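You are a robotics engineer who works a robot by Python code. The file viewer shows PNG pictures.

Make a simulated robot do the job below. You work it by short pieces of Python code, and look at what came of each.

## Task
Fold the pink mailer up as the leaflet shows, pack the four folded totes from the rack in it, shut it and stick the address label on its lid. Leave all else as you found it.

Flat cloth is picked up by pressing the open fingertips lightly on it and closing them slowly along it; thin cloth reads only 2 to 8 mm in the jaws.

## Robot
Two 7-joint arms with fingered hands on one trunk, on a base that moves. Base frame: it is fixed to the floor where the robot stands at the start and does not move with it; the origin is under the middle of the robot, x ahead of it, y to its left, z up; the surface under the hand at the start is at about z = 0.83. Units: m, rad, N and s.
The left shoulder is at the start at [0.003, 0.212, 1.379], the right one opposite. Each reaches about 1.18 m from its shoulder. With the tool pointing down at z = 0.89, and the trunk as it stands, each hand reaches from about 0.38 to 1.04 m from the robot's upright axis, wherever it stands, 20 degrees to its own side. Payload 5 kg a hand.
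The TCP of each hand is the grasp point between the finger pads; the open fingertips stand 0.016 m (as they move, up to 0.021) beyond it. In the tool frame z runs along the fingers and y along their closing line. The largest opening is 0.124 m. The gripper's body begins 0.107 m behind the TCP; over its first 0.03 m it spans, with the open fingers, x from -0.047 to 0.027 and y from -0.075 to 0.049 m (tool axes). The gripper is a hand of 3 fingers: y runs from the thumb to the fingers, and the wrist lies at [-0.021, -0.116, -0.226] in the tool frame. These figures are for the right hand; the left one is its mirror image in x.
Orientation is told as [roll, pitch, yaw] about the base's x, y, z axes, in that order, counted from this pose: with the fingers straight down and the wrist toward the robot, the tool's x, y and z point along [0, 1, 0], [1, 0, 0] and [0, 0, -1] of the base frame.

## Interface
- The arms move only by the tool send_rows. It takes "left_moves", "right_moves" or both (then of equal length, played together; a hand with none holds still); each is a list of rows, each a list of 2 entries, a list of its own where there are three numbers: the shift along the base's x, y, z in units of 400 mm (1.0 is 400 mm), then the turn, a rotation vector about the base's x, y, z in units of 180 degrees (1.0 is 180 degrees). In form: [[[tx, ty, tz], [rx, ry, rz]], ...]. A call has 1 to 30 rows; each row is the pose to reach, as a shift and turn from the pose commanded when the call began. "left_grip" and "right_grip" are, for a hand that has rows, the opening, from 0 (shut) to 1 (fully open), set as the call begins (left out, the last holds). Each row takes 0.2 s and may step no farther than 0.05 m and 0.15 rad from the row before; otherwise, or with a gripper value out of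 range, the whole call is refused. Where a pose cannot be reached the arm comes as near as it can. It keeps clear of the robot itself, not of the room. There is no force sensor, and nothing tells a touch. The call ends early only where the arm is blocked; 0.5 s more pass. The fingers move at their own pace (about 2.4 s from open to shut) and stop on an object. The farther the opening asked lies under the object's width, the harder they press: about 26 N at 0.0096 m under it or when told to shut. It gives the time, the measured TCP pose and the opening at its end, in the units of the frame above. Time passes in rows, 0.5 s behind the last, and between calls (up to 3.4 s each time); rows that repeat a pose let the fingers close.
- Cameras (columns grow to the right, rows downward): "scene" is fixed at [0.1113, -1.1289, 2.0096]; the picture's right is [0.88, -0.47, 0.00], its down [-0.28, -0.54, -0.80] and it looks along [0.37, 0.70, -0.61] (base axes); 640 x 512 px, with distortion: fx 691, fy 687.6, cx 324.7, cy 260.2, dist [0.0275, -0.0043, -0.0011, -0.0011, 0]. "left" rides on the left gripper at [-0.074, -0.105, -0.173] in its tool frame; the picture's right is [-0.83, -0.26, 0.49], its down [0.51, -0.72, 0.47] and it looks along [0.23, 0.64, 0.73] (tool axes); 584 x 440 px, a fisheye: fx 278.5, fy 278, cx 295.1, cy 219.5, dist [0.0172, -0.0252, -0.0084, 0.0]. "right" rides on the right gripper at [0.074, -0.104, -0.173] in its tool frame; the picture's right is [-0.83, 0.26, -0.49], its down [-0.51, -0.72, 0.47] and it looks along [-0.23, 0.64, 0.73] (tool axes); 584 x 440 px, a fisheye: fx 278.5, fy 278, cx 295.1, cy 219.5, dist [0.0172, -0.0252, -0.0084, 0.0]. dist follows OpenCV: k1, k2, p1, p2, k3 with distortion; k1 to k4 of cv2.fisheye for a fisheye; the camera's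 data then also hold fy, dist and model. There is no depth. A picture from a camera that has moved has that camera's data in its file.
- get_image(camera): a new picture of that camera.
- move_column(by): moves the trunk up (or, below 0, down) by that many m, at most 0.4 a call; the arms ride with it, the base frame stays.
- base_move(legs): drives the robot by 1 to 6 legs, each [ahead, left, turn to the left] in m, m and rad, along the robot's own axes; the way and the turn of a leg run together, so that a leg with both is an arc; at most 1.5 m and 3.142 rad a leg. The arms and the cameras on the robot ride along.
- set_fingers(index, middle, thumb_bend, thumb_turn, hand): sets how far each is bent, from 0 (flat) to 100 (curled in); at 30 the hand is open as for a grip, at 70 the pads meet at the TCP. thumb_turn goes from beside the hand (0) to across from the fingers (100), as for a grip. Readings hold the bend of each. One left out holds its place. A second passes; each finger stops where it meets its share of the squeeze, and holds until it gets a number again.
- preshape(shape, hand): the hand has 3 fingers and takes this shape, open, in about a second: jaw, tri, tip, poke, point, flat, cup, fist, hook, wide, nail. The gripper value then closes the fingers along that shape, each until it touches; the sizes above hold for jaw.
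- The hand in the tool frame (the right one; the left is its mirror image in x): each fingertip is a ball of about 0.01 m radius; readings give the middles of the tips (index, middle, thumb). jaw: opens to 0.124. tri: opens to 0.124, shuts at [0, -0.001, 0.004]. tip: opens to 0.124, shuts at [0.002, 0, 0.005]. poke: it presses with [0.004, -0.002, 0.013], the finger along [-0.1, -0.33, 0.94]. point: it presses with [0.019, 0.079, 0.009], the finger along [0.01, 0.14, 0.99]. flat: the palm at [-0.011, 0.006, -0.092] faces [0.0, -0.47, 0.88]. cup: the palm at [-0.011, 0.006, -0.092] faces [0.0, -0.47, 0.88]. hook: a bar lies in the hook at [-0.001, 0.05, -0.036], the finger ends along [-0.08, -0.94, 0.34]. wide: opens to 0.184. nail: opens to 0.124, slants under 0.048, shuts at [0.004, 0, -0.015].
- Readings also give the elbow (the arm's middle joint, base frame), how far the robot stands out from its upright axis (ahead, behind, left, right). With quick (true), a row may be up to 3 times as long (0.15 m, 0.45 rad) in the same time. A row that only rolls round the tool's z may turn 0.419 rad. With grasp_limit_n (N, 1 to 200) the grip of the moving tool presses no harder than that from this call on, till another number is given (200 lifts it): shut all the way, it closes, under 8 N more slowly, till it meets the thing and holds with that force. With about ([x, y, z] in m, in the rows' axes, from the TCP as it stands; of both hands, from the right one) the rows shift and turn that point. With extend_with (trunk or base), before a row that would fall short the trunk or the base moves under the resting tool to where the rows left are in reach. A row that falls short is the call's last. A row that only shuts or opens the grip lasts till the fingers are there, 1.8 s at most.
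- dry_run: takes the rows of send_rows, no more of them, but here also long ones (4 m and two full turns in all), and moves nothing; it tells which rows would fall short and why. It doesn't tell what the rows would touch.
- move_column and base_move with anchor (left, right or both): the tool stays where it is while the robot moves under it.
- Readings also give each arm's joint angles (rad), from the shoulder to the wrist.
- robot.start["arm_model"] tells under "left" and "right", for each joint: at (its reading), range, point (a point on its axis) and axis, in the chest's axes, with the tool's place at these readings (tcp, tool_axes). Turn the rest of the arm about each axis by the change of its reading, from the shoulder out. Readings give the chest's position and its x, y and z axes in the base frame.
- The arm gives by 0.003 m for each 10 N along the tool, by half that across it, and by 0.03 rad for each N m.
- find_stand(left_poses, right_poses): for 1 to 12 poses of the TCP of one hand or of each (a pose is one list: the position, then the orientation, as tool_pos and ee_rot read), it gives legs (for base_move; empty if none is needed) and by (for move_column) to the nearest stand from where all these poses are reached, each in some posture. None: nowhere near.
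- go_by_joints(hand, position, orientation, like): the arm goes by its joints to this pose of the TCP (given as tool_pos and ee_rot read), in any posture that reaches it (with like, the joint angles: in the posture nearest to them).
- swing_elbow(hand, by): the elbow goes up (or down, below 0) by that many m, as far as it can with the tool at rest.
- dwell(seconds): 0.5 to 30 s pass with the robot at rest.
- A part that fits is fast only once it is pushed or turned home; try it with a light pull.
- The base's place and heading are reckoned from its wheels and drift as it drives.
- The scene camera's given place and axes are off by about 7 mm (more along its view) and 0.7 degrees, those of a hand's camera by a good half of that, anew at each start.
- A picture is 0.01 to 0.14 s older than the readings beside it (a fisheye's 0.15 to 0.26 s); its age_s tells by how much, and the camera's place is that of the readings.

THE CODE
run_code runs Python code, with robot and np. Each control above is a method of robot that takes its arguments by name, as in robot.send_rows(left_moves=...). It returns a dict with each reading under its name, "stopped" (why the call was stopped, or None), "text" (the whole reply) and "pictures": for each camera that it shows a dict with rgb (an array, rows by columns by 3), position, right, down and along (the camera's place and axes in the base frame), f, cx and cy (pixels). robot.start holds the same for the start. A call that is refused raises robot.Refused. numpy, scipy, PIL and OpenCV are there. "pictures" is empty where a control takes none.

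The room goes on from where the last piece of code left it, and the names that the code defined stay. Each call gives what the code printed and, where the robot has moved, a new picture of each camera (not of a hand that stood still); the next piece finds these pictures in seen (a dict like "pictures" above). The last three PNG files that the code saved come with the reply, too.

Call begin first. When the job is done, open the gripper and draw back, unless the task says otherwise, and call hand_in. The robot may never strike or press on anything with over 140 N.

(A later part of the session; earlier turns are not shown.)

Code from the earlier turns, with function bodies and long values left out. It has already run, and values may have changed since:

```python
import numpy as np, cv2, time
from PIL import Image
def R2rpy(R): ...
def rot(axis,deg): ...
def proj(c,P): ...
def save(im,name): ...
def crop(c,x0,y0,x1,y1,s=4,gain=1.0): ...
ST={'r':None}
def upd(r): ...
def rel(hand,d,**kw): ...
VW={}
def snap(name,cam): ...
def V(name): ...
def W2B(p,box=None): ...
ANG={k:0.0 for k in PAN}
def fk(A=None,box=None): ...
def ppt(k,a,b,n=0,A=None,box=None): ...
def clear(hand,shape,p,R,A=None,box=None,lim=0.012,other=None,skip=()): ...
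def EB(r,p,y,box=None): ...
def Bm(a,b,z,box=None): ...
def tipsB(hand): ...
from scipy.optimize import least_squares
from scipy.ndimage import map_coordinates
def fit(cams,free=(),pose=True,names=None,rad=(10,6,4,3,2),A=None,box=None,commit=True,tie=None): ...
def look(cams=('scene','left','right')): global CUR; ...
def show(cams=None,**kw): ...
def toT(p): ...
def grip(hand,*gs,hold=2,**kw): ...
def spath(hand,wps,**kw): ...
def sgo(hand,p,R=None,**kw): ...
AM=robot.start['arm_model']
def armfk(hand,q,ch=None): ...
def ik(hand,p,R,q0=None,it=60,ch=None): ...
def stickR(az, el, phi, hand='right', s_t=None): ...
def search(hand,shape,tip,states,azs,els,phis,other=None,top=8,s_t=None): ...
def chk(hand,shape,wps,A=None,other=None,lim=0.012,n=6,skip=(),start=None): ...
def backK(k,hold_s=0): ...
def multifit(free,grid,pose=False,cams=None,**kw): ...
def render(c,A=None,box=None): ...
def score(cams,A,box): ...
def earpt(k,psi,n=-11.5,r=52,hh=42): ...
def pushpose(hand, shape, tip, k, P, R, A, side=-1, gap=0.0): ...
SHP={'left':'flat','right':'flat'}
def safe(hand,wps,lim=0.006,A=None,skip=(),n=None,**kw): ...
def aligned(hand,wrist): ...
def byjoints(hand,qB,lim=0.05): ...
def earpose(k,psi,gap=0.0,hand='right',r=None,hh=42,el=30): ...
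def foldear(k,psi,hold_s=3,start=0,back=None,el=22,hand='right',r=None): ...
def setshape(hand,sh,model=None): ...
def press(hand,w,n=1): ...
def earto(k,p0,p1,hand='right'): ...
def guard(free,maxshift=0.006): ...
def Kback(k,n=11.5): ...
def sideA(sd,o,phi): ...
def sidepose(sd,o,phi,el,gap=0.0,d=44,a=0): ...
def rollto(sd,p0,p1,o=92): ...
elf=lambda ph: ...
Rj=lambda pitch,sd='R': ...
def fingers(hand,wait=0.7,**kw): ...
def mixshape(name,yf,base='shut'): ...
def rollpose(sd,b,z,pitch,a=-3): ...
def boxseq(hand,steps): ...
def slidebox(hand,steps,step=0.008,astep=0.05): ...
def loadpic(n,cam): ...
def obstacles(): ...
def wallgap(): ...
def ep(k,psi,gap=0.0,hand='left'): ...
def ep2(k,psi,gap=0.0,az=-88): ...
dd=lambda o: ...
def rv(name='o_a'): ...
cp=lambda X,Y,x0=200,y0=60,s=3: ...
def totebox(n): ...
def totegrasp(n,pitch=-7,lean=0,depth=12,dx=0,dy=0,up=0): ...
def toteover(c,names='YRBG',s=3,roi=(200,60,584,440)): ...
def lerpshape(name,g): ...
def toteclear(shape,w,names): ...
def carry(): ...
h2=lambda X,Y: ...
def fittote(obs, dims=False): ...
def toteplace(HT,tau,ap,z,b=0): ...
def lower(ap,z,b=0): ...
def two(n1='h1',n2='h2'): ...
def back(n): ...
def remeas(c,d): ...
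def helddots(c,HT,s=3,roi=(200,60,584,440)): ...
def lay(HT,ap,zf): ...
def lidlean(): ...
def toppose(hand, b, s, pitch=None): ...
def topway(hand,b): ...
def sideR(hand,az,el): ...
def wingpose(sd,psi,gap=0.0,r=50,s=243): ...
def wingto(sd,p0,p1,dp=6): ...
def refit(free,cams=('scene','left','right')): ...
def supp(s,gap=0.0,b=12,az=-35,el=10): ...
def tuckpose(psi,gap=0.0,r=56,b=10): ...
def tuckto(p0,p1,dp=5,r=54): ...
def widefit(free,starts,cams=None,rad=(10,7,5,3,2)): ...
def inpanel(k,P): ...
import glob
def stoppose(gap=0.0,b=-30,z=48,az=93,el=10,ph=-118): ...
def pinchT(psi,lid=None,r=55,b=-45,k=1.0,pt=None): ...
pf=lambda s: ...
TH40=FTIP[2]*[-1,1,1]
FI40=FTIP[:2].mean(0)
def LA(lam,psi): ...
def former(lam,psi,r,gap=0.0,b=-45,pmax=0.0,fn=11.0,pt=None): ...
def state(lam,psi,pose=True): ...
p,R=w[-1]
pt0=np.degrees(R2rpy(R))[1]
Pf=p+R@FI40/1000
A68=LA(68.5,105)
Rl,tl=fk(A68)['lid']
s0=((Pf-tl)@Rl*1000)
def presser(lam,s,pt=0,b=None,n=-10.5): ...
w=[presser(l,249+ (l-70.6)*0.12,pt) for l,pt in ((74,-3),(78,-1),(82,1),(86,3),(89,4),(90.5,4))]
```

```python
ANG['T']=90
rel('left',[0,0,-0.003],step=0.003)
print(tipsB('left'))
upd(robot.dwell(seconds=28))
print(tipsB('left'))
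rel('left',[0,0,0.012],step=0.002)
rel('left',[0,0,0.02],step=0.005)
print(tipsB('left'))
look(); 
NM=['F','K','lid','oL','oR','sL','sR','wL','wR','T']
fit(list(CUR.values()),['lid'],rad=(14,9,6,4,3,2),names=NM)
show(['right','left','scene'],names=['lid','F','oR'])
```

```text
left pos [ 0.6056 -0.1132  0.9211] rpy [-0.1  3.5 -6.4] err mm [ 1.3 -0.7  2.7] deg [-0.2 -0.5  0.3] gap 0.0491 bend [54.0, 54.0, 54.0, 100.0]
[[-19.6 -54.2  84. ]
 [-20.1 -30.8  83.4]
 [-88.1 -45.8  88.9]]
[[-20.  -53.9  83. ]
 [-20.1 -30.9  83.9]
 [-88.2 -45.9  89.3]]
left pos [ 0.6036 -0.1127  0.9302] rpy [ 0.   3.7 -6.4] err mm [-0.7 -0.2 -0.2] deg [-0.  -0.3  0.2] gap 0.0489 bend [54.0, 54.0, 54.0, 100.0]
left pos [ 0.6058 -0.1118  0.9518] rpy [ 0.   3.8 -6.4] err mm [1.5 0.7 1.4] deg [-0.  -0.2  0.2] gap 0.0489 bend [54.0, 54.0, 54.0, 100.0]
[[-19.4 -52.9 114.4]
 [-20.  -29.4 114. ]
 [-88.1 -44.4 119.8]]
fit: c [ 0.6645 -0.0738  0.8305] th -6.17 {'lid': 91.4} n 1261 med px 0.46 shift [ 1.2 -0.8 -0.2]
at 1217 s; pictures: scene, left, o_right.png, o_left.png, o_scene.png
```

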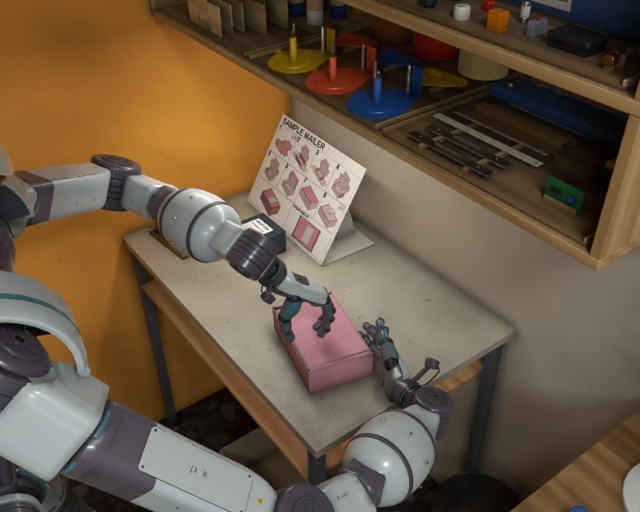

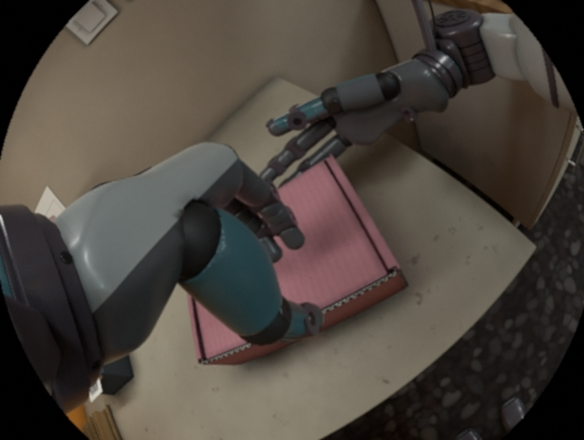

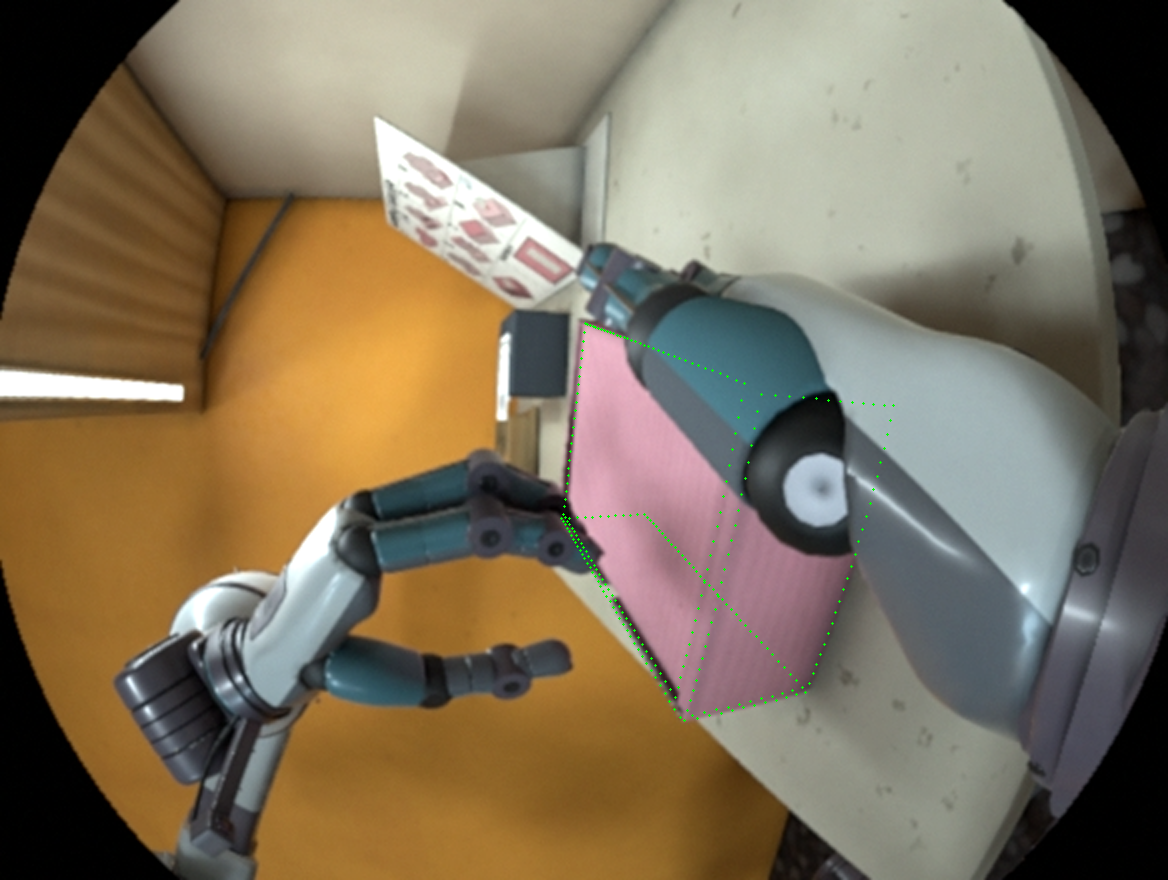

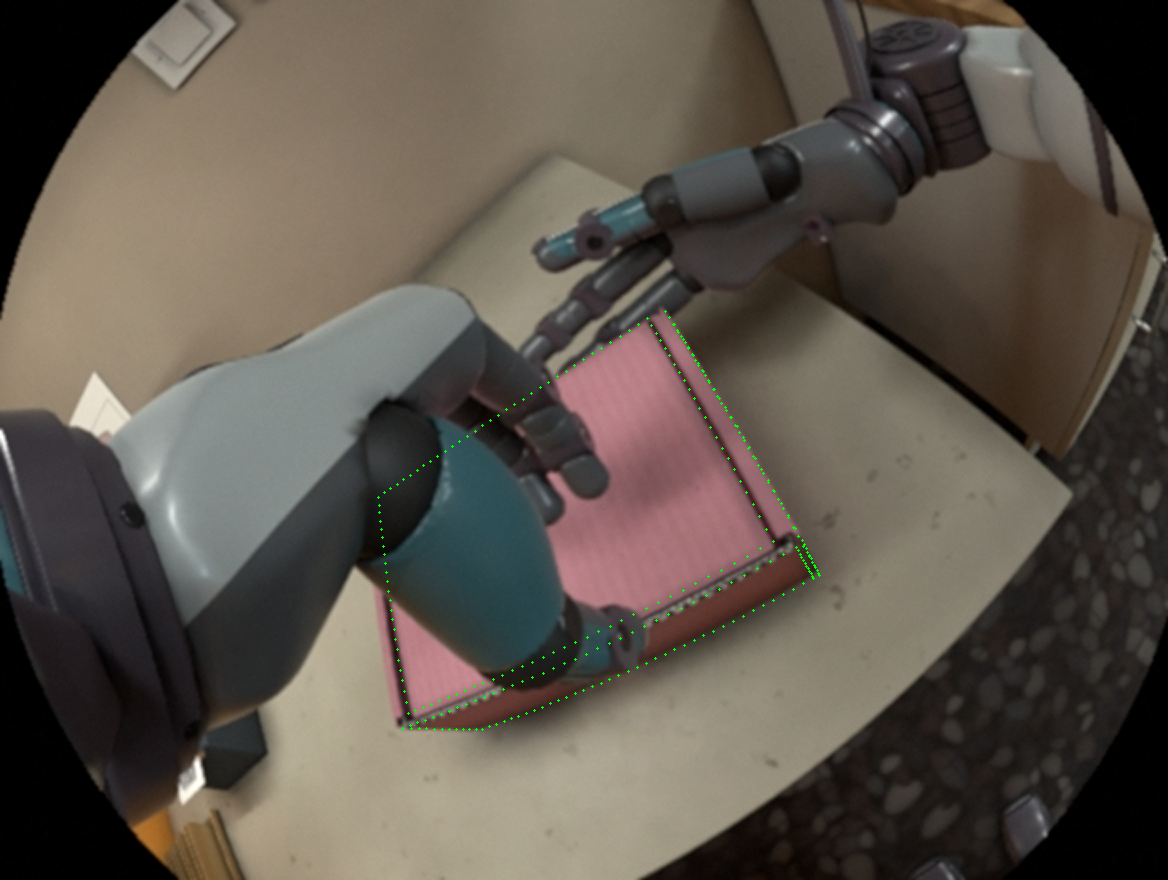

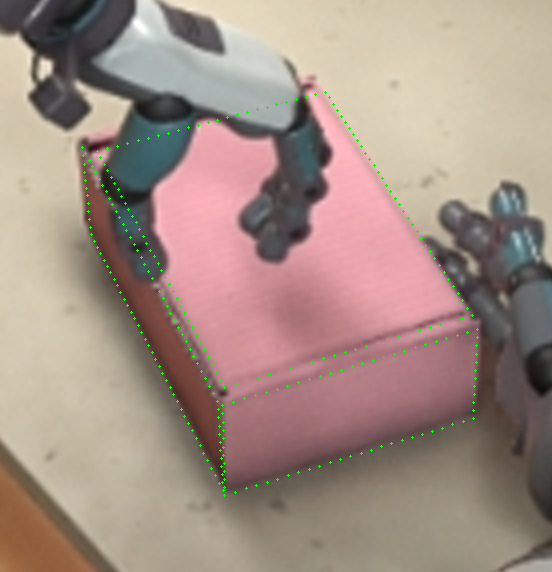

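```python
safe('left',[(Bm(-60,-20,200),EB(0,-10,0)),(Bm(-70,90,260),EB(0,-25,0))],lim=0.004)
sgo('right',*stoppose(0.03),step=0.01)
upd(robot.dwell(seconds=15))
look(); fit(list(CUR.values()),['lid'],rad=(14,9,6,4,3,2),names=NM)
show(['left','scene'],names=['lid','F','oR'])
def upR(head,t,roll=0):
    # palm-up: fingers below, thumb above; head = heading of tool z (deg, base), t = slope downward
    h,t=np.radians([head,t]); z=np.array([np.cos(h)*np.cos(t),np.sin(h)*np.cos(t),-np.sin(t)]); y=np.array([-np.cos(h)*np.sin(t),-np.sin(h)*np.sin(t),-np.cos(t)])
    R=np.array([np.cross(y,z),y,z]).T; return R@rot('z',roll)
rng=np.random.default_rng(0); lo,hi=np.array(AM['left']['range']).T; sol=[]
pG,RG=np.array([0.635,0.38,0.905]),upR(8.4,6)
for i in range(40):
    q,e,pts=ik('left',pG,RG,lo+(hi-lo)*rng.uniform(0.15,0.85,7),80)
    if e<1e-3: sol.append((q,pts))
for q,pts in sorted(sol,key=lambda s:s[0][6]): print(q.round(2),'elbow',pts[3].round(2),'v',toT(pts[3])[1],'margin %.2f'%np.minimum(q-lo,hi-q).min())
print(ST['r']['left_joint angles'])
```

```text
left pos [0.6065 0.0225 1.0909] rpy [ -0.2 -24.8  -6.2] err mm [ 1.9 -0.7  0.4] deg [-0.1  0.3 -0.1] gap 0.0492 bend [54.0, 54.0, 54.0, 100.0]
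right pos [ 0.6906 -0.1852  0.9534] rpy [105.1  25.7  46.6] err mm [-0.6 -2.5  0.4] deg [ 0.1  0.  -0.1] gap 0.1191 bend [0.0, 0.0, 70.0, 0.0]
fit: c [ 0.6644 -0.0718  0.8305] th -5.97 {'lid': 91.6} n 1634 med px 0.49 shift [-0.1  2.1  0.2]
[-0.12  0.88  0.05  1.86  0.51 -0.8  -2.66] elbow [-0.01  0.39  1.07] v 779.7 margin 0.34
[-0.12  0.94  0.    1.86  0.5  -0.77 -2.57] elbow [-0.01  0.4   1.1 ] v 797.2 margin 0.43
[ 1.67 -0.07  2.33  1.86  2.74  1.22 -2.23] elbow [0.5  0.01 1.34] v 330.6 margin 0.13
[ 1.67 -0.07  2.33  1.86  2.74  1.22 -2.23] elbow [0.5  0.01 1.34] v 330.4 margin 0.13
[ 1.67 -0.08  2.32  1.86  2.74  1.23 -2.22] elbow [0.5  0.   1.34] v 327.0 margin 0.12
[ 0.12  1.32 -0.54  1.86  0.3  -0.6  -1.96] elbow [0.06 0.48 1.24] v 858.0 margin 0.65
[ 0.23  1.35 -0.69  1.86  0.26 -0.58 -1.87] elbow [0.07 0.48 1.26] v 860.3 margin 0.65
[ 0.38  1.38 -0.87  1.86  0.22 -0.57 -1.79] elbow [0.08 0.48 1.27] v 861.4 margin 0.65
[ 0.89  1.42 -1.45  1.86  0.14 -0.56 -1.61] elbow [0.11 0.48 1.3 ] v 860.4 margin 0.65
[ 1.07  1.42 -1.65  1.86  0.11 -0.55 -1.55] elbow [0.11 0.48 1.31] v 859.3 margin 0.65
[ 1.44  1.41 -2.06  1.86  0.05 -0.55 -1.43] elbow [0.13 0.48 1.33] v 855.5 margin 0.50
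[ 1.55  1.4  -2.18  1.86  0.03 -0.55 -1.39] elbow [0.14 0.48 1.34] v 853.8 margin 0.38
[ 1.58  1.39 -2.22  1.86  0.02 -0.55 -1.37] elbow [0.14 0.48 1.34] v 853.1 margin 0.34
[-1.02  2.12  0.06  1.86 -0.36 -0.63 -0.58] elbow [0.27 0.42 1.45] v 773.6 margin 0.13
[ 0.12  0.2   0.54  1.86 -2.7   1.17 -0.33] elbow [0.06 0.13 0.91] v 515.5 margin 0.16
[ 0.06  0.3   0.46  1.86 -2.67  1.12 -0.21] elbow [0.03 0.17 0.92] v 562.4 margin 0.20
[ 0.02  0.39  0.39  1.86 -2.64  1.07 -0.1 ] elbow [0.01 0.21 0.94] v 603.9 margin 0.22
[-0.02  0.5   0.32  1.86 -2.62  1.01  0.02] elbow [-0.    0.26  0.96] v 648.9 margin 0.24
[-0.04  0.54  0.29  1.86 -2.62  0.98  0.08] elbow [-0.01  0.27  0.97] v 667.5 margin 0.24
[-0.06  0.6   0.25  1.86 -2.61  0.95  0.14] elbow [-0.01  0.29  0.99] v 689.0 margin 0.25
[-0.11  0.83  0.09  1.86 -2.62  0.83  0.42] elbow [-0.01  0.37  1.06] v 765.5 margin 0.24
[-0.12  0.91  0.02  1.86 -2.64  0.78  0.54] elbow [-0.01  0.4   1.09] v 790.1 margin 0.23
[-0.12  0.94  0.    1.86 -2.64  0.77  0.57] elbow [-0.01  0.4   1.09] v 797.0 margin 0.22
[ 1.62 -0.11  2.27  1.86 -0.38 -1.25  0.98] elbow [ 0.5  -0.01  1.32] v 310.6 margin 0.29
[ 1.61 -0.12  2.26  1.86 -0.37 -1.26  1.  ] elbow [ 0.5  -0.02  1.31] v 306.6 margin 0.28
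[ 1.6  -0.13  2.25  1.86 -0.37 -1.26  1.01] elbow [ 0.5  -0.02  1.31] v 303.5 margin 0.27
[ 0.7  -0.29  1.23  1.86  0.1  -1.4   2.  ] elbow [ 0.29 -0.09  0.99] v 266.2 margin 0.11
[ 0.6  -0.25  1.12  1.86  0.15 -1.39  2.11] elbow [ 0.26 -0.07  0.96] v 287.0 margin 0.15
[ 0.34 -0.07  0.81  1.86  0.31 -1.31  2.45] elbow [0.15 0.01 0.91] v 382.0 margin 0.33
[ 0.33 -0.07  0.81  1.86  0.31 -1.31  2.46] elbow [0.15 0.01 0.91] v 385.9 margin 0.34
[ 0.33 -0.06  0.8   1.86  0.31 -1.31  2.46] elbow [0.15 0.01 0.91] v 386.1 margin 0.34
[ 0.2   0.08  0.65  1.86  0.39 -1.24  2.66] elbow [0.09 0.08 0.9 ] v 457.2 margin 0.34
[1.084, 1.218, -1.255, 2.382, 0.213, -1.084, 1.33]
at 1235 s; pictures: scene, right, left, o_left.png, o_scene.png
```

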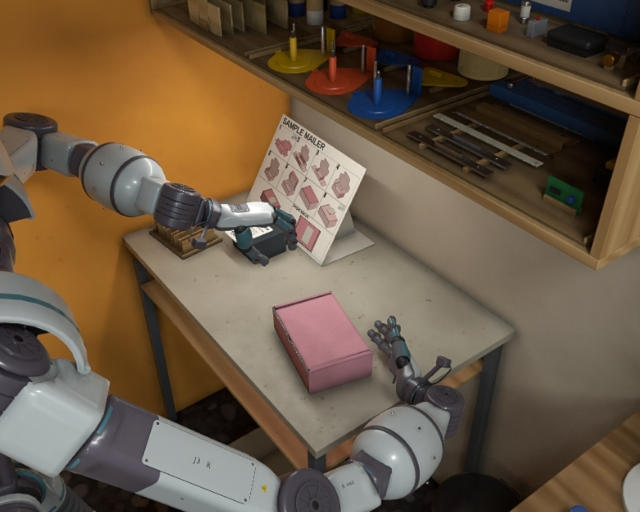

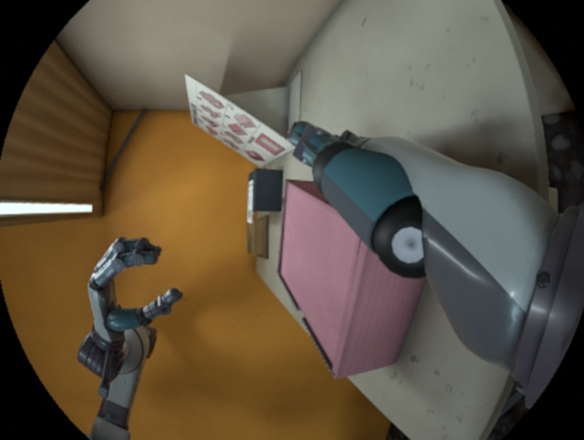

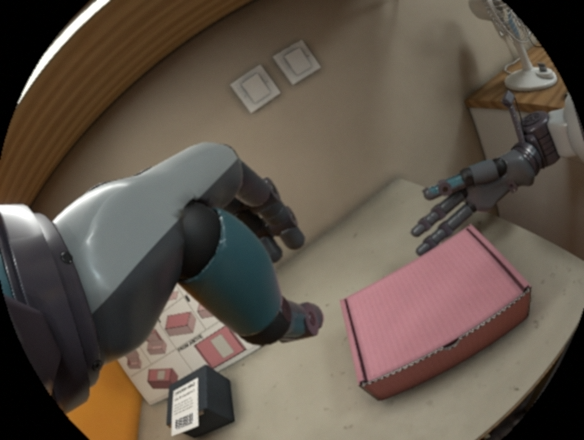

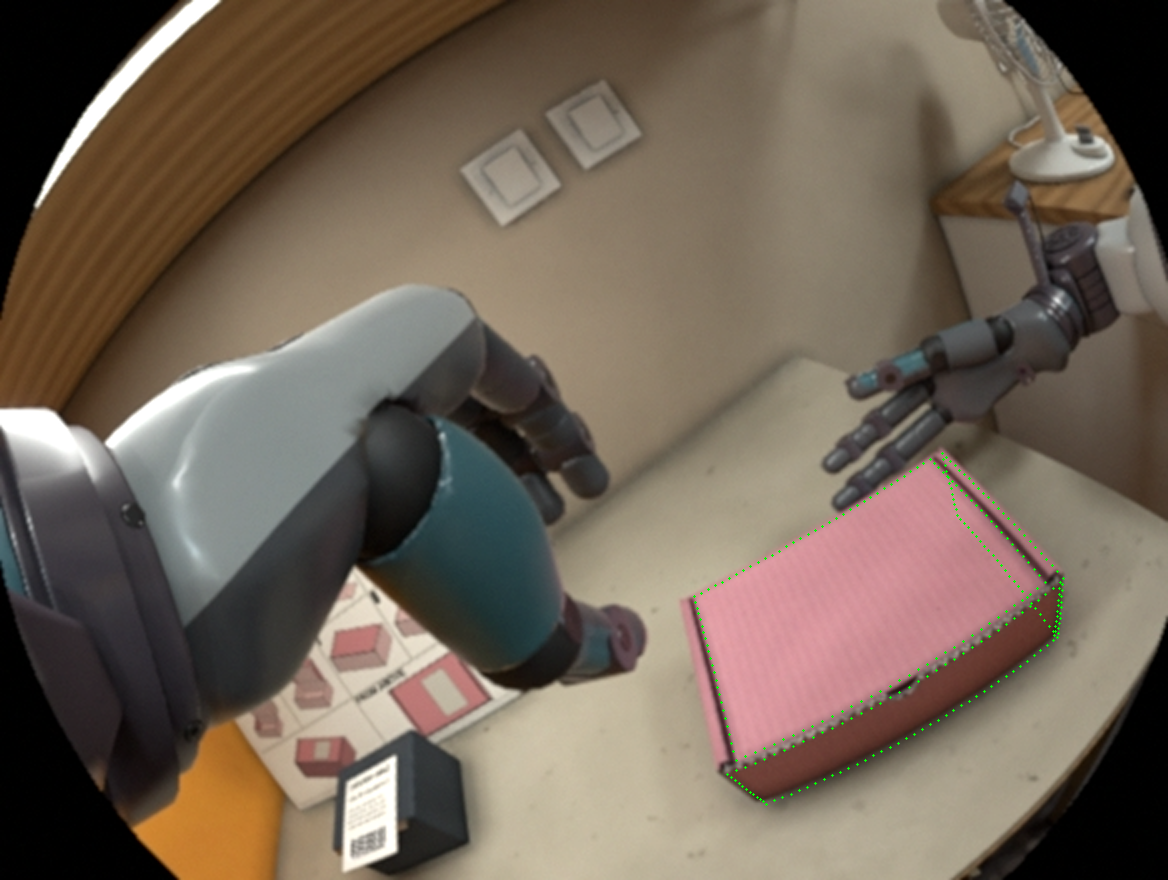

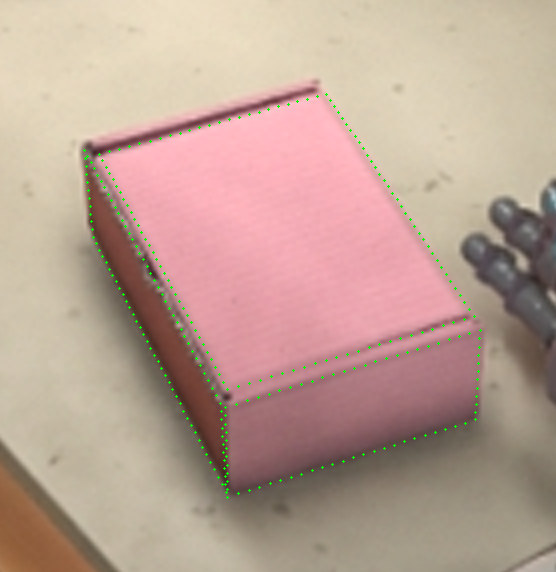

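```python
print([ (k,np.round(v['position'],2).tolist()) for k,v in V.items() if np.linalg.norm(np.array(v['position'])-[0.84,0.35,0.92])<0.42])
print(sorted(glob.glob('*.png')))
```

```text
Traceback (most recent call last):
  File "code198", line 1, in <module>
    print([ (k,np.round(v['position'],2).tolist()) for k,v in V.items() if np.linalg.norm(np.array(v['position'])-[0.84,0.35,0.92])<0.42])
                                                              ^^^^^^^
AttributeError: 'function' object has no attribute 'items'
at 1235 s; pictures: none, as the robot has not moved
```

```python
print([ (k,np.round(v['position'],2).tolist()) for k,v in VW.items() if np.linalg.norm(np.array(v['position'])-[0.84,0.35,0.92])<0.45])
im=np.array(Image.open('leaf.png')); print(im.shape); save(im,'leaf2')
```

```text
[('l0', [0.55, 0.48, 1.21]), ('l3', [0.72, 0.08, 1.12]), ('h0', [0.62, 0.18, 1.08]), ('h', [0.62, 0.18, 1.08]), ('x', [0.57, 0.01, 1.02]), ('rk1', [0.62, 0.36, 1.19]), ('rk2', [0.52, 0.42, 1.17]), ('rk3', [0.46, 0.32, 1.13]), ('rk4', [0.58, 0.27, 1.13]), ('h1', [0.63, 0.48, 1.07]), ('h2', [0.63, 0.48, 1.1]), ('rk5', [0.53, 0.42, 1.17]), ('rk6', [0.53, 0.42, 1.17]), ('rk7', [0.53, 0.42, 1.17])]
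(1120, 1040, 3)
at 1235 s; pictures: leaf2.png
```

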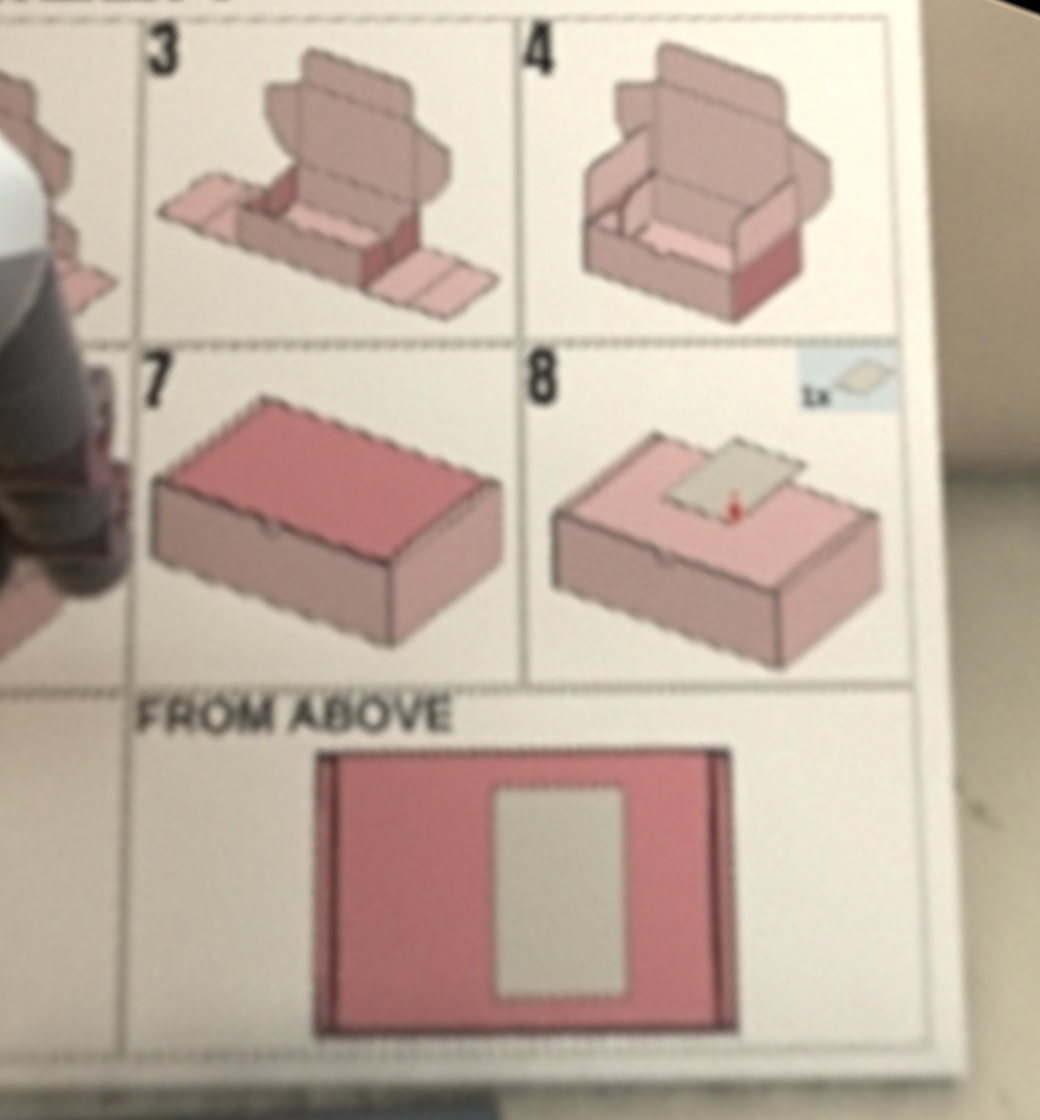

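```python
qP=np.array([1.0,1.42,-1.55,1.86,0.12,-0.55,-1.58])
for pA,RA in [(np.array([0.62,0.20,1.04]),upR(8.4,15)),(np.array([0.60,0.30,1.0]),upR(8.4,10)),(np.array([0.57,0.37,0.93]),upR(8.4,6)),(np.array([0.635,0.38,0.905]),upR(8.4,6)),(np.array([0.60,0.375,0.98]),upR(8.4,6)),(Bm(-44,-19.5,108),upR(-6,26))]:
    qB,e,pts=ik('left',pA,RA,qP); print(pA.round(3),qB.round(2),round(e,4),pts[3].round(2),toT(pts[3])[1],pts[5].round(2),clear('left','g30',pA,RA,lim=0.03))
pA,RA=np.array([0.62,0.20,1.04]),upR(8.4,15)
qB,e,pts=ik('left',pA,RA,qP)
q=np.array(ST['r']['left_joint angles'])
for s in np.linspace(0,1,9):
    p,R,pts,_=armfk('left',q+(qB-q)*s); print(round(s,2),p.round(3),np.degrees(R2rpy(R)).round(0),pts[3].round(2),toT(pts[3])[1],clear('left','g40',p,R,lim=0.08))
```

```text
[0.62 0.2  1.04] [ 1.23  1.35 -1.48  2.25  0.6  -1.1  -1.83] 0.0 [0.15 0.48 1.32] 844.2 [0.44 0.15 1.21] {}
[0.6 0.3 1. ] [ 1.12  1.51 -1.53  2.17  0.41 -0.81 -1.78] 0.0 [0.08 0.49 1.34] 870.8 [0.4  0.25 1.15] {}
[0.57 0.37 0.93] [ 0.95  1.54 -1.56  2.03  0.02 -0.6  -1.49] 0.0 [0.06 0.49 1.34] 876.0 [0.36 0.32 1.07] {}
[0.635 0.38  0.905] [ 0.99  1.42 -1.56  1.86  0.12 -0.55 -1.58] 0.0 [0.11 0.48 1.31] 859.9 [0.43 0.33 1.04] {'table': (7.7, 'middle'), 'disp': (-12.0, 'middle')}
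[0.6   0.375 0.98 ] [ 1.06  1.57 -1.54  2.04  0.25 -0.6  -1.69] 0.0 [0.06 0.5  1.35] 877.5 [0.39 0.32 1.12] {}
[ 0.619 -0.087  0.938] [ 1.19  0.79 -1.55  2.13  0.63 -1.35 -1.81] 0.0 [0.34 0.33 1.2 ] 672.6 [ 0.47 -0.09  1.14] {'F': (-9.3, 'middle'), 'lid': (-8.8, 'middle'), 'T': (-8.8, 'middle')}
0.0 [0.607 0.024 1.089] [ -0. -25.  -6.] [0.2  0.45 1.27] 816.3 {}
0.12 [0.602 0.057 1.07 ] [ 20. -19. -23.] [0.19 0.46 1.28] 820.1 {}
0.25 [0.6   0.091 1.057] [ 36.  -7. -38.] [0.19 0.46 1.28] 823.7 {}
0.38 [0.6   0.123 1.051] [ 48.   7. -49.] [0.18 0.46 1.29] 827.3 {}
0.5 [0.603 0.15  1.049] [ 56.  23. -60.] [0.18 0.47 1.3 ] 830.8 {}
0.62 [0.607 0.172 1.049] [ 60.  39. -71.] [0.17 0.47 1.3 ] 834.3 {}
0.75 [0.613 0.187 1.049] [ 60.  56. -85.] [0.17 0.47 1.31] 837.7 {}
0.88 [0.617 0.196 1.046] [  46.   70. -112.] [0.16 0.47 1.31] 841.0 {}
1.0 [0.62 0.2  1.04] [   0.   75. -172.] [0.15 0.48 1.32] 844.2 {}
at 1235 s; pictures: none, as the robot has not moved
```

```python
byjoints('left',qB,lim=0.05)
grip('left',0.30); SHP['left']='g30'
snap('lb0','left')
safe('left',[(np.array([0.60,0.33,1.0]),upR(8.4,12))],lim=0.02); wallgap()
c=snap('lb1','left'); snap('lbs','scene')
for k in ('lb0','lb1'): save(cv2.resize(np.clip(V(k)['rgb']*1.2,0,255).astype(np.uint8),None,fx=2,fy=2,interpolation=cv2.INTER_CUBIC),'v_'+k)
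```

```text
to [0.62 0.2  1.04] [   0.   75. -172.] []
[] None [1.234, 1.347, -1.492, 2.244, 0.602, -1.098, -1.829]
left pos [0.6196 0.199  1.039 ] rpy [-1.000e-01  7.490e+01 -1.717e+02] err mm [-0.4 -1.  -1. ] deg [ 0.   0.1 -0. ] gap 0.0492 bend [54.0, 54.0, 54.0, 100.0]
left gap 0.0386 [58.0, 58.0, 57.0, 100.0] [[-0.0086, 0.028, 0.0048], [0.0143, 0.0278, 0.0052], [0.001, -0.0287, 0.0028]]
left pos [0.5991 0.332  0.9993] rpy [  -1.1   78.  -172.7] err mm [-0.9  2.  -0.7] deg [ 0.2 -0.  -0. ] gap 0.0386 bend [58.0, 58.0, 57.0, 100.0]
elbow [0.0679 0.4987 1.3509] wall gap 0.023
at 1242 s; pictures: scene, left, v_lb0.png, v_lb1.png
```

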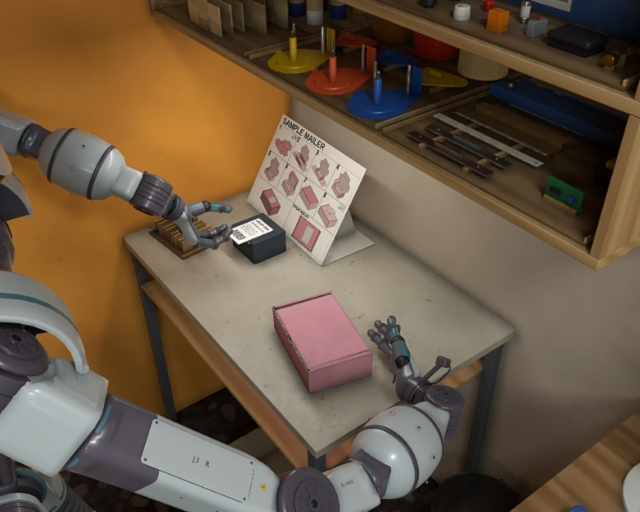

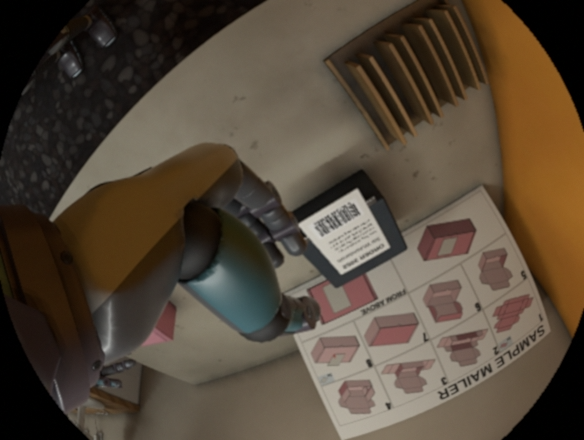

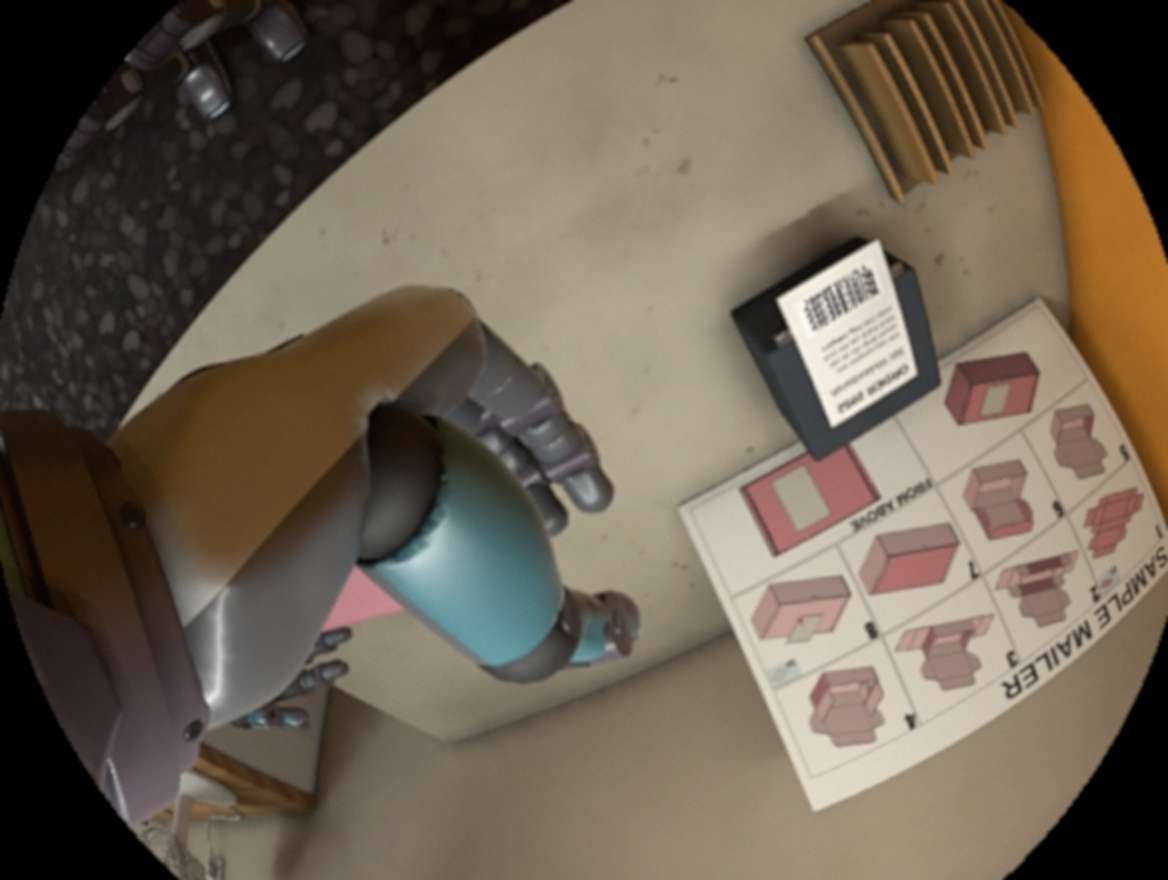

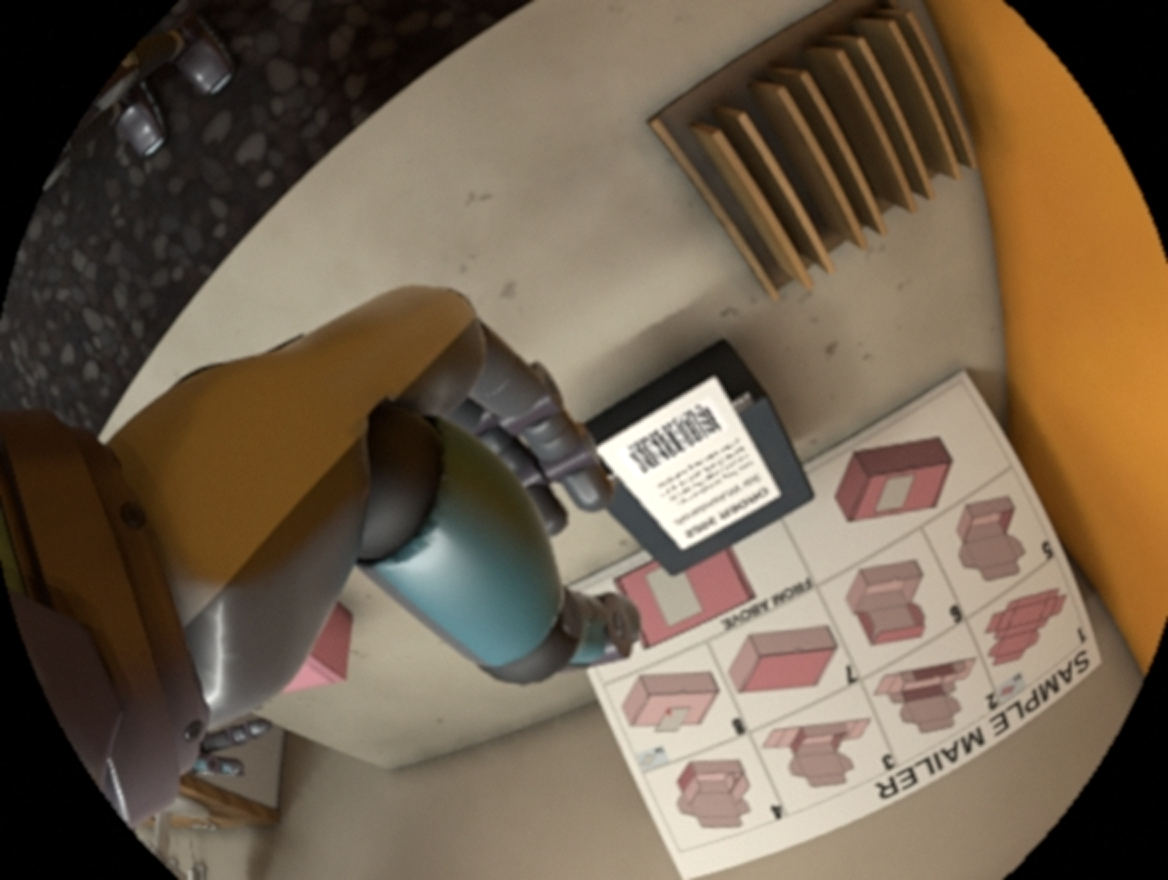

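```python
def labedges(c,P4,rad=3,n=14,skip=None):
    # edge points (pixels) of a bright quadrilateral, searched around the projected guess
    G=cv2.GaussianBlur(c['rgb'].astype(np.float32)[...,1],(0,0),0.6); out=[]; cen=proj(c,np.mean(P4,0))[0]
    for i in range(4):
        A_,B_=P4[i],P4[(i+1)%4]; ss=np.linspace(0.08,0.92,n); P=A_+(B_-A_)*ss[:,None]
        uv=proj(c,P); t=proj(c,P+(B_-A_)*0.01)-uv; t/=np.linalg.norm(t,axis=1)[:,None]; nn=np.stack([-t[:,1],t[:,0]],1); nn*=np.sign(((uv-cen)*nn).sum(1))[:,None]
        s=np.arange(-rad-1.5,rad+1.51,0.25); g=uv[:,None]+nn[:,None]*s[:,None]; I=map_coordinates(G,[g[...,1],g[...,0]],order=1,mode='nearest')
        d=I[:,:-6]-I[:,6:]; j=d.argmax(1)
        for k in range(n):
            if d[k,j[k]]>12 and I[k,j[k]]>0.8*np.percentile(I[:,0],80):
                lo_,hi_=max(0,j[k]-4),min(d.shape[1],j[k]+5); w=np.clip(d[k,lo_:hi_]-0.5*d[k,j[k]],0,None); e=(s[3:-3][lo_:hi_]*w).sum()/w.sum()
                out.append((i,ss[k],uv[k]+nn[k]*e,nn[k]))
    return out
def labP(v):
    R=rot('z',v[3])@rot('y',v[4])@rot('x',v[5]); L,W=v[6]/2000,v[7]/2000
    return np.array([[-L,W,0],[-L,-W,0],[L,-W,0],[L,W,0]])@R.T+np.array(v[:3])/1000
def labfit(cams,v0,fixed=(),rads=(8,5,3,2,2)):
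    v=np.array(v0,float); fr=[i for i in range(8) if i not in fixed]
    for r_ in rads:
        Es=[labedges(c,labP(v),r_) for c in cams]
        def rs(x):
            w=v.copy(); w[fr]=x; P4=labP(w); o=[]
            for c,Ed in zip(cams,Es):
                if not Ed: continue
                P=np.array([P4[i]+(P4[(i+1)%4]-P4[i])*s for i,s,_,_ in Ed]); o.append(((proj(c,P)-np.array([e[2] for e in Ed]))*np.array([e[3] for e in Ed])).sum(1))
            return np.concatenate(o+[(x-v[fr])*0.01])
        s_=least_squares(rs,v[fr],loss='cauchy',f_scale=0.7); v[fr]=s_.x
    print('label',v.round(1),'n',[len(e) for e in Es],'med %.2f'%np.median(np.abs(s_.fun))); return v
def labshow(c,v,name,m=40,s=6,extra=None):
    P4=labP(v); uv=proj(c,P4); H,W=c['rgb'].shape[:2]; x0,y0=np.maximum(uv.min(0).astype(int)-m,0); x1,y1=np.minimum(uv.max(0).astype(int)+m,[W,H])
    im=crop(c,x0,y0,x1,y1,s,1.1).copy(); Q=np.vstack([np.linspace(P4[i],P4[(i+1)%4],15) for i in range(4)])
    for u,w in (proj(c,Q)-[x0,y0]+0.5)*s-0.5: cv2.circle(im,(int(u),int(w)),1,(255,0,0),-1)
    if extra is not None:
        for u,w in (proj(c,extra)-[x0,y0]+0.5)*s-0.5: cv2.circle(im,(int(u),int(w)),3,(0,255,0),-1)
    save(im,name); return x0,y0
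cams=[V('lb0'),V('lb1')]
LB=labfit(cams,[680,386,905,8.4,0,0,111.5,75.5])
print(labP(LB).round(4)); print(toT(labP(LB)))
print(labshow(cams[0],LB,'l0'),labshow(cams[1],LB,'l1'))
for k in ('h1','h2','rk1','rk2','rk4'):
    try: labfit([V(k)],LB,fixed=(4,5,6,7))
    except Exception as e: print(k,e)
```

```text
label [683.8 382.9 899.7   6.8  -4.3  -1.1 108.2  78. ] n [32, 23] med 0.14
[[0.6256 0.4153 0.895 ]
 [0.6348 0.3378 0.8964]
 [0.7419 0.3506 0.9045]
 [0.7328 0.4281 0.903 ]]
[[214.5 715.6  64.5]
 [212.2 637.7  65.9]
 [320.1 634.7  74. ]
 [322.3 712.6  72.5]]
(np.int64(348), np.int64(80)) (np.int64(257), np.int64(147))
label [683.8 382.9 899.7   6.8  -4.3  -1.1 108.2  78. ] n [0] med 0.00
label [683.8 382.9 899.7   6.8  -4.3  -1.1 108.2  78. ] n [0] med 0.00
label [675.6 386.9 914.    8.6  -4.3  -1.1 108.2  78. ] n [38] med 0.04
label [683.2 384.8 890.1   8.2  -4.3  -1.1 108.2  78. ] n [29] med 0.04
label [677.5 384.6 908.7   8.2  -4.3  -1.1 108.2  78. ] n [37] med 0.21
at 1242 s; pictures: l0.png, l1.png
```

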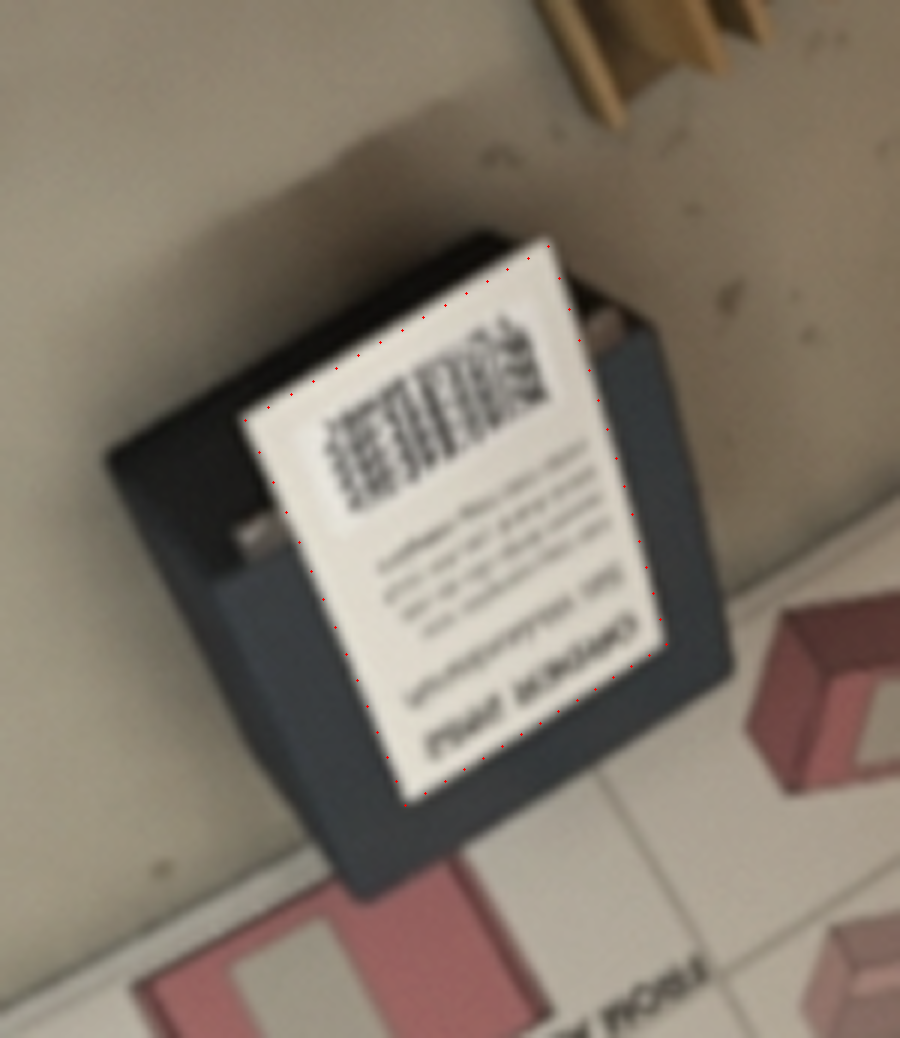

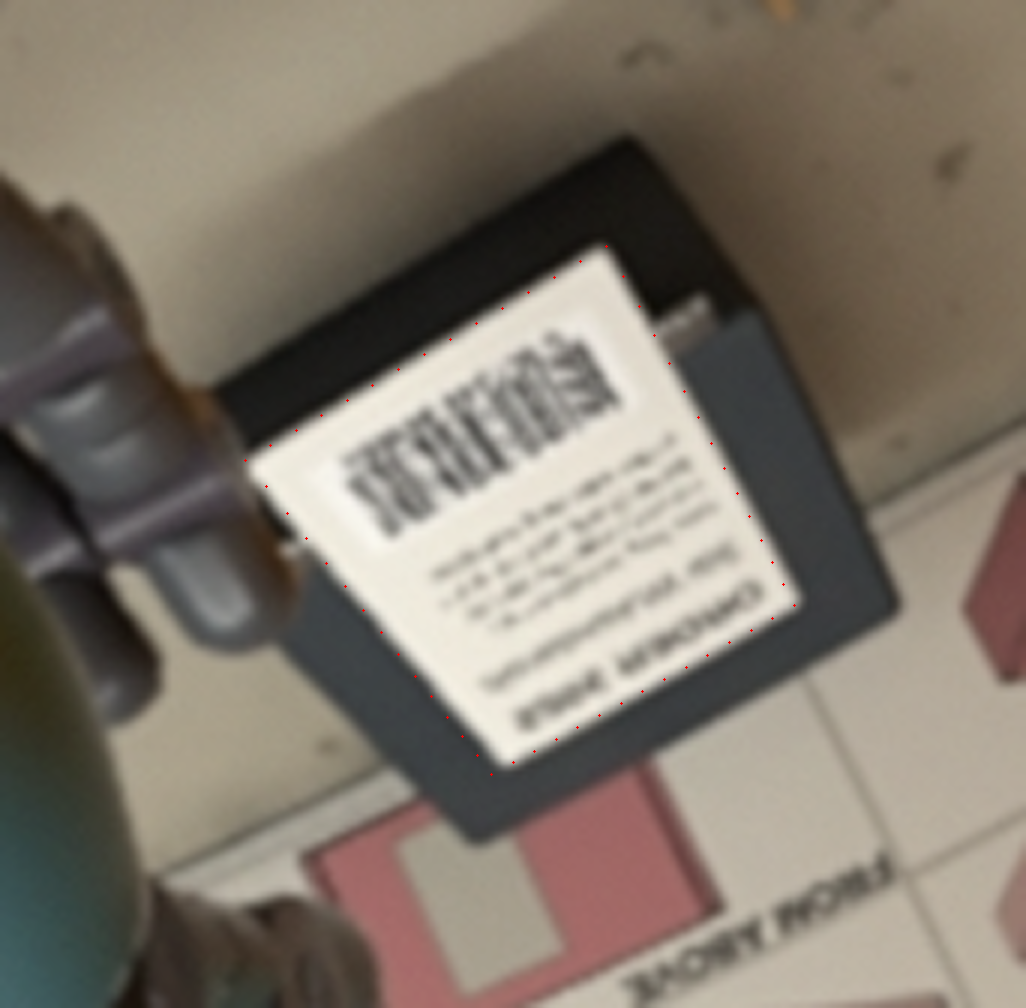

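```python
def labedges(c,P4,rad=3,n=14,skip=None):
    G=cv2.GaussianBlur(c['rgb'].astype(np.float32)[...,1],(0,0),0.6); out=[]; cen=proj(c,np.mean(P4,0))[0]; H,W=G.shape
    ins=np.array([P4[0]+(P4[1]-P4[0])*a+(P4[3]-P4[0])*b for a in np.linspace(0.05,0.95,9) for b in np.linspace(0.05,0.95,9)]); ui=proj(c,ins)
    white=np.percentile(map_coordinates(G,[ui[:,1],ui[:,0]],order=1,mode='nearest'),85)
    for i in range(4):
        A_,B_=P4[i],P4[(i+1)%4]; ss=np.linspace(0.08,0.92,n); P=A_+(B_-A_)*ss[:,None]
        uv=proj(c,P); t=proj(c,P+(B_-A_)*0.01)-uv; t/=np.linalg.norm(t,axis=1)[:,None]; nn=np.stack([-t[:,1],t[:,0]],1); nn*=np.sign(((uv-cen)*nn).sum(1))[:,None]
        s=np.arange(-rad-2,rad+2.01,0.25); g=uv[:,None]+nn[:,None]*s[:,None]; I=map_coordinates(G,[g[...,1],g[...,0]],order=1,mode='nearest')
        d=I[:,:-8]-I[:,8:]; j=d.argmax(1)
        for k in range(n):
            if d[k,j[k]]>10 and I[k,max(0,j[k]-4):j[k]+1].max()>0.8*white and 3<uv[k,0]<W-3 and 3<uv[k,1]<H-3:
                lo_,hi_=max(0,j[k]-5),min(d.shape[1],j[k]+6); w=np.clip(d[k,lo_:hi_]-0.5*d[k,j[k]],0,None); e=(s[4:-4][lo_:hi_]*w).sum()/w.sum()
                out.append((i,ss[k],uv[k]+nn[k]*e,nn[k]))
    return out
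safe('left',[(np.array([0.60,0.25,0.96]),upR(15,8)),(np.array([0.63,0.235,0.93]),upR(25,6))],lim=0.015)
snap('lb2','left')
cams=[V('lb0'),V('lb1'),V('lb2')]
LB=labfit(cams,[680,386,905,8.4,0,0,111.5,75.5])
LB2=labfit(cams+[V('rk1'),V('rk2'),V('rk4')],LB)
print(toT(labP(LB)),toT(labP(LB2)))
print(labshow(cams[2],LB,'l2',m=55))
```

```text
left pos [0.6297 0.2338 0.9305] rpy [  -0.3   84.1 -155.1] err mm [-0.3 -1.2  0.5] deg [ 0.  -0.   0.2] gap 0.0386 bend [58.0, 58.0, 57.0, 100.0]
label [ 6.795e+02  3.833e+02  9.044e+02  8.200e+00 -9.000e-01  4.000e-01
  1.130e+02  7.670e+01] n [56, 56, 56] med 0.15
label [ 6.795e+02  3.847e+02  9.042e+02  8.200e+00 -1.200e+00  1.000e-01
  1.125e+02  7.860e+01] n [41, 56, 56, 56, 27, 56] med 0.27
[[206.7 714.7  73.3]
 [206.5 638.   72.7]
 [319.5 637.7  74.4]
 [319.7 714.3  75. ]] [[207.2 717.   72.6]
 [207.  638.4  72.5]
 [319.4 638.   74.8]
 [319.7 716.7  74.9]]
(np.int64(340), np.int64(141))
at 1244 s; pictures: scene, left, l2.png
```

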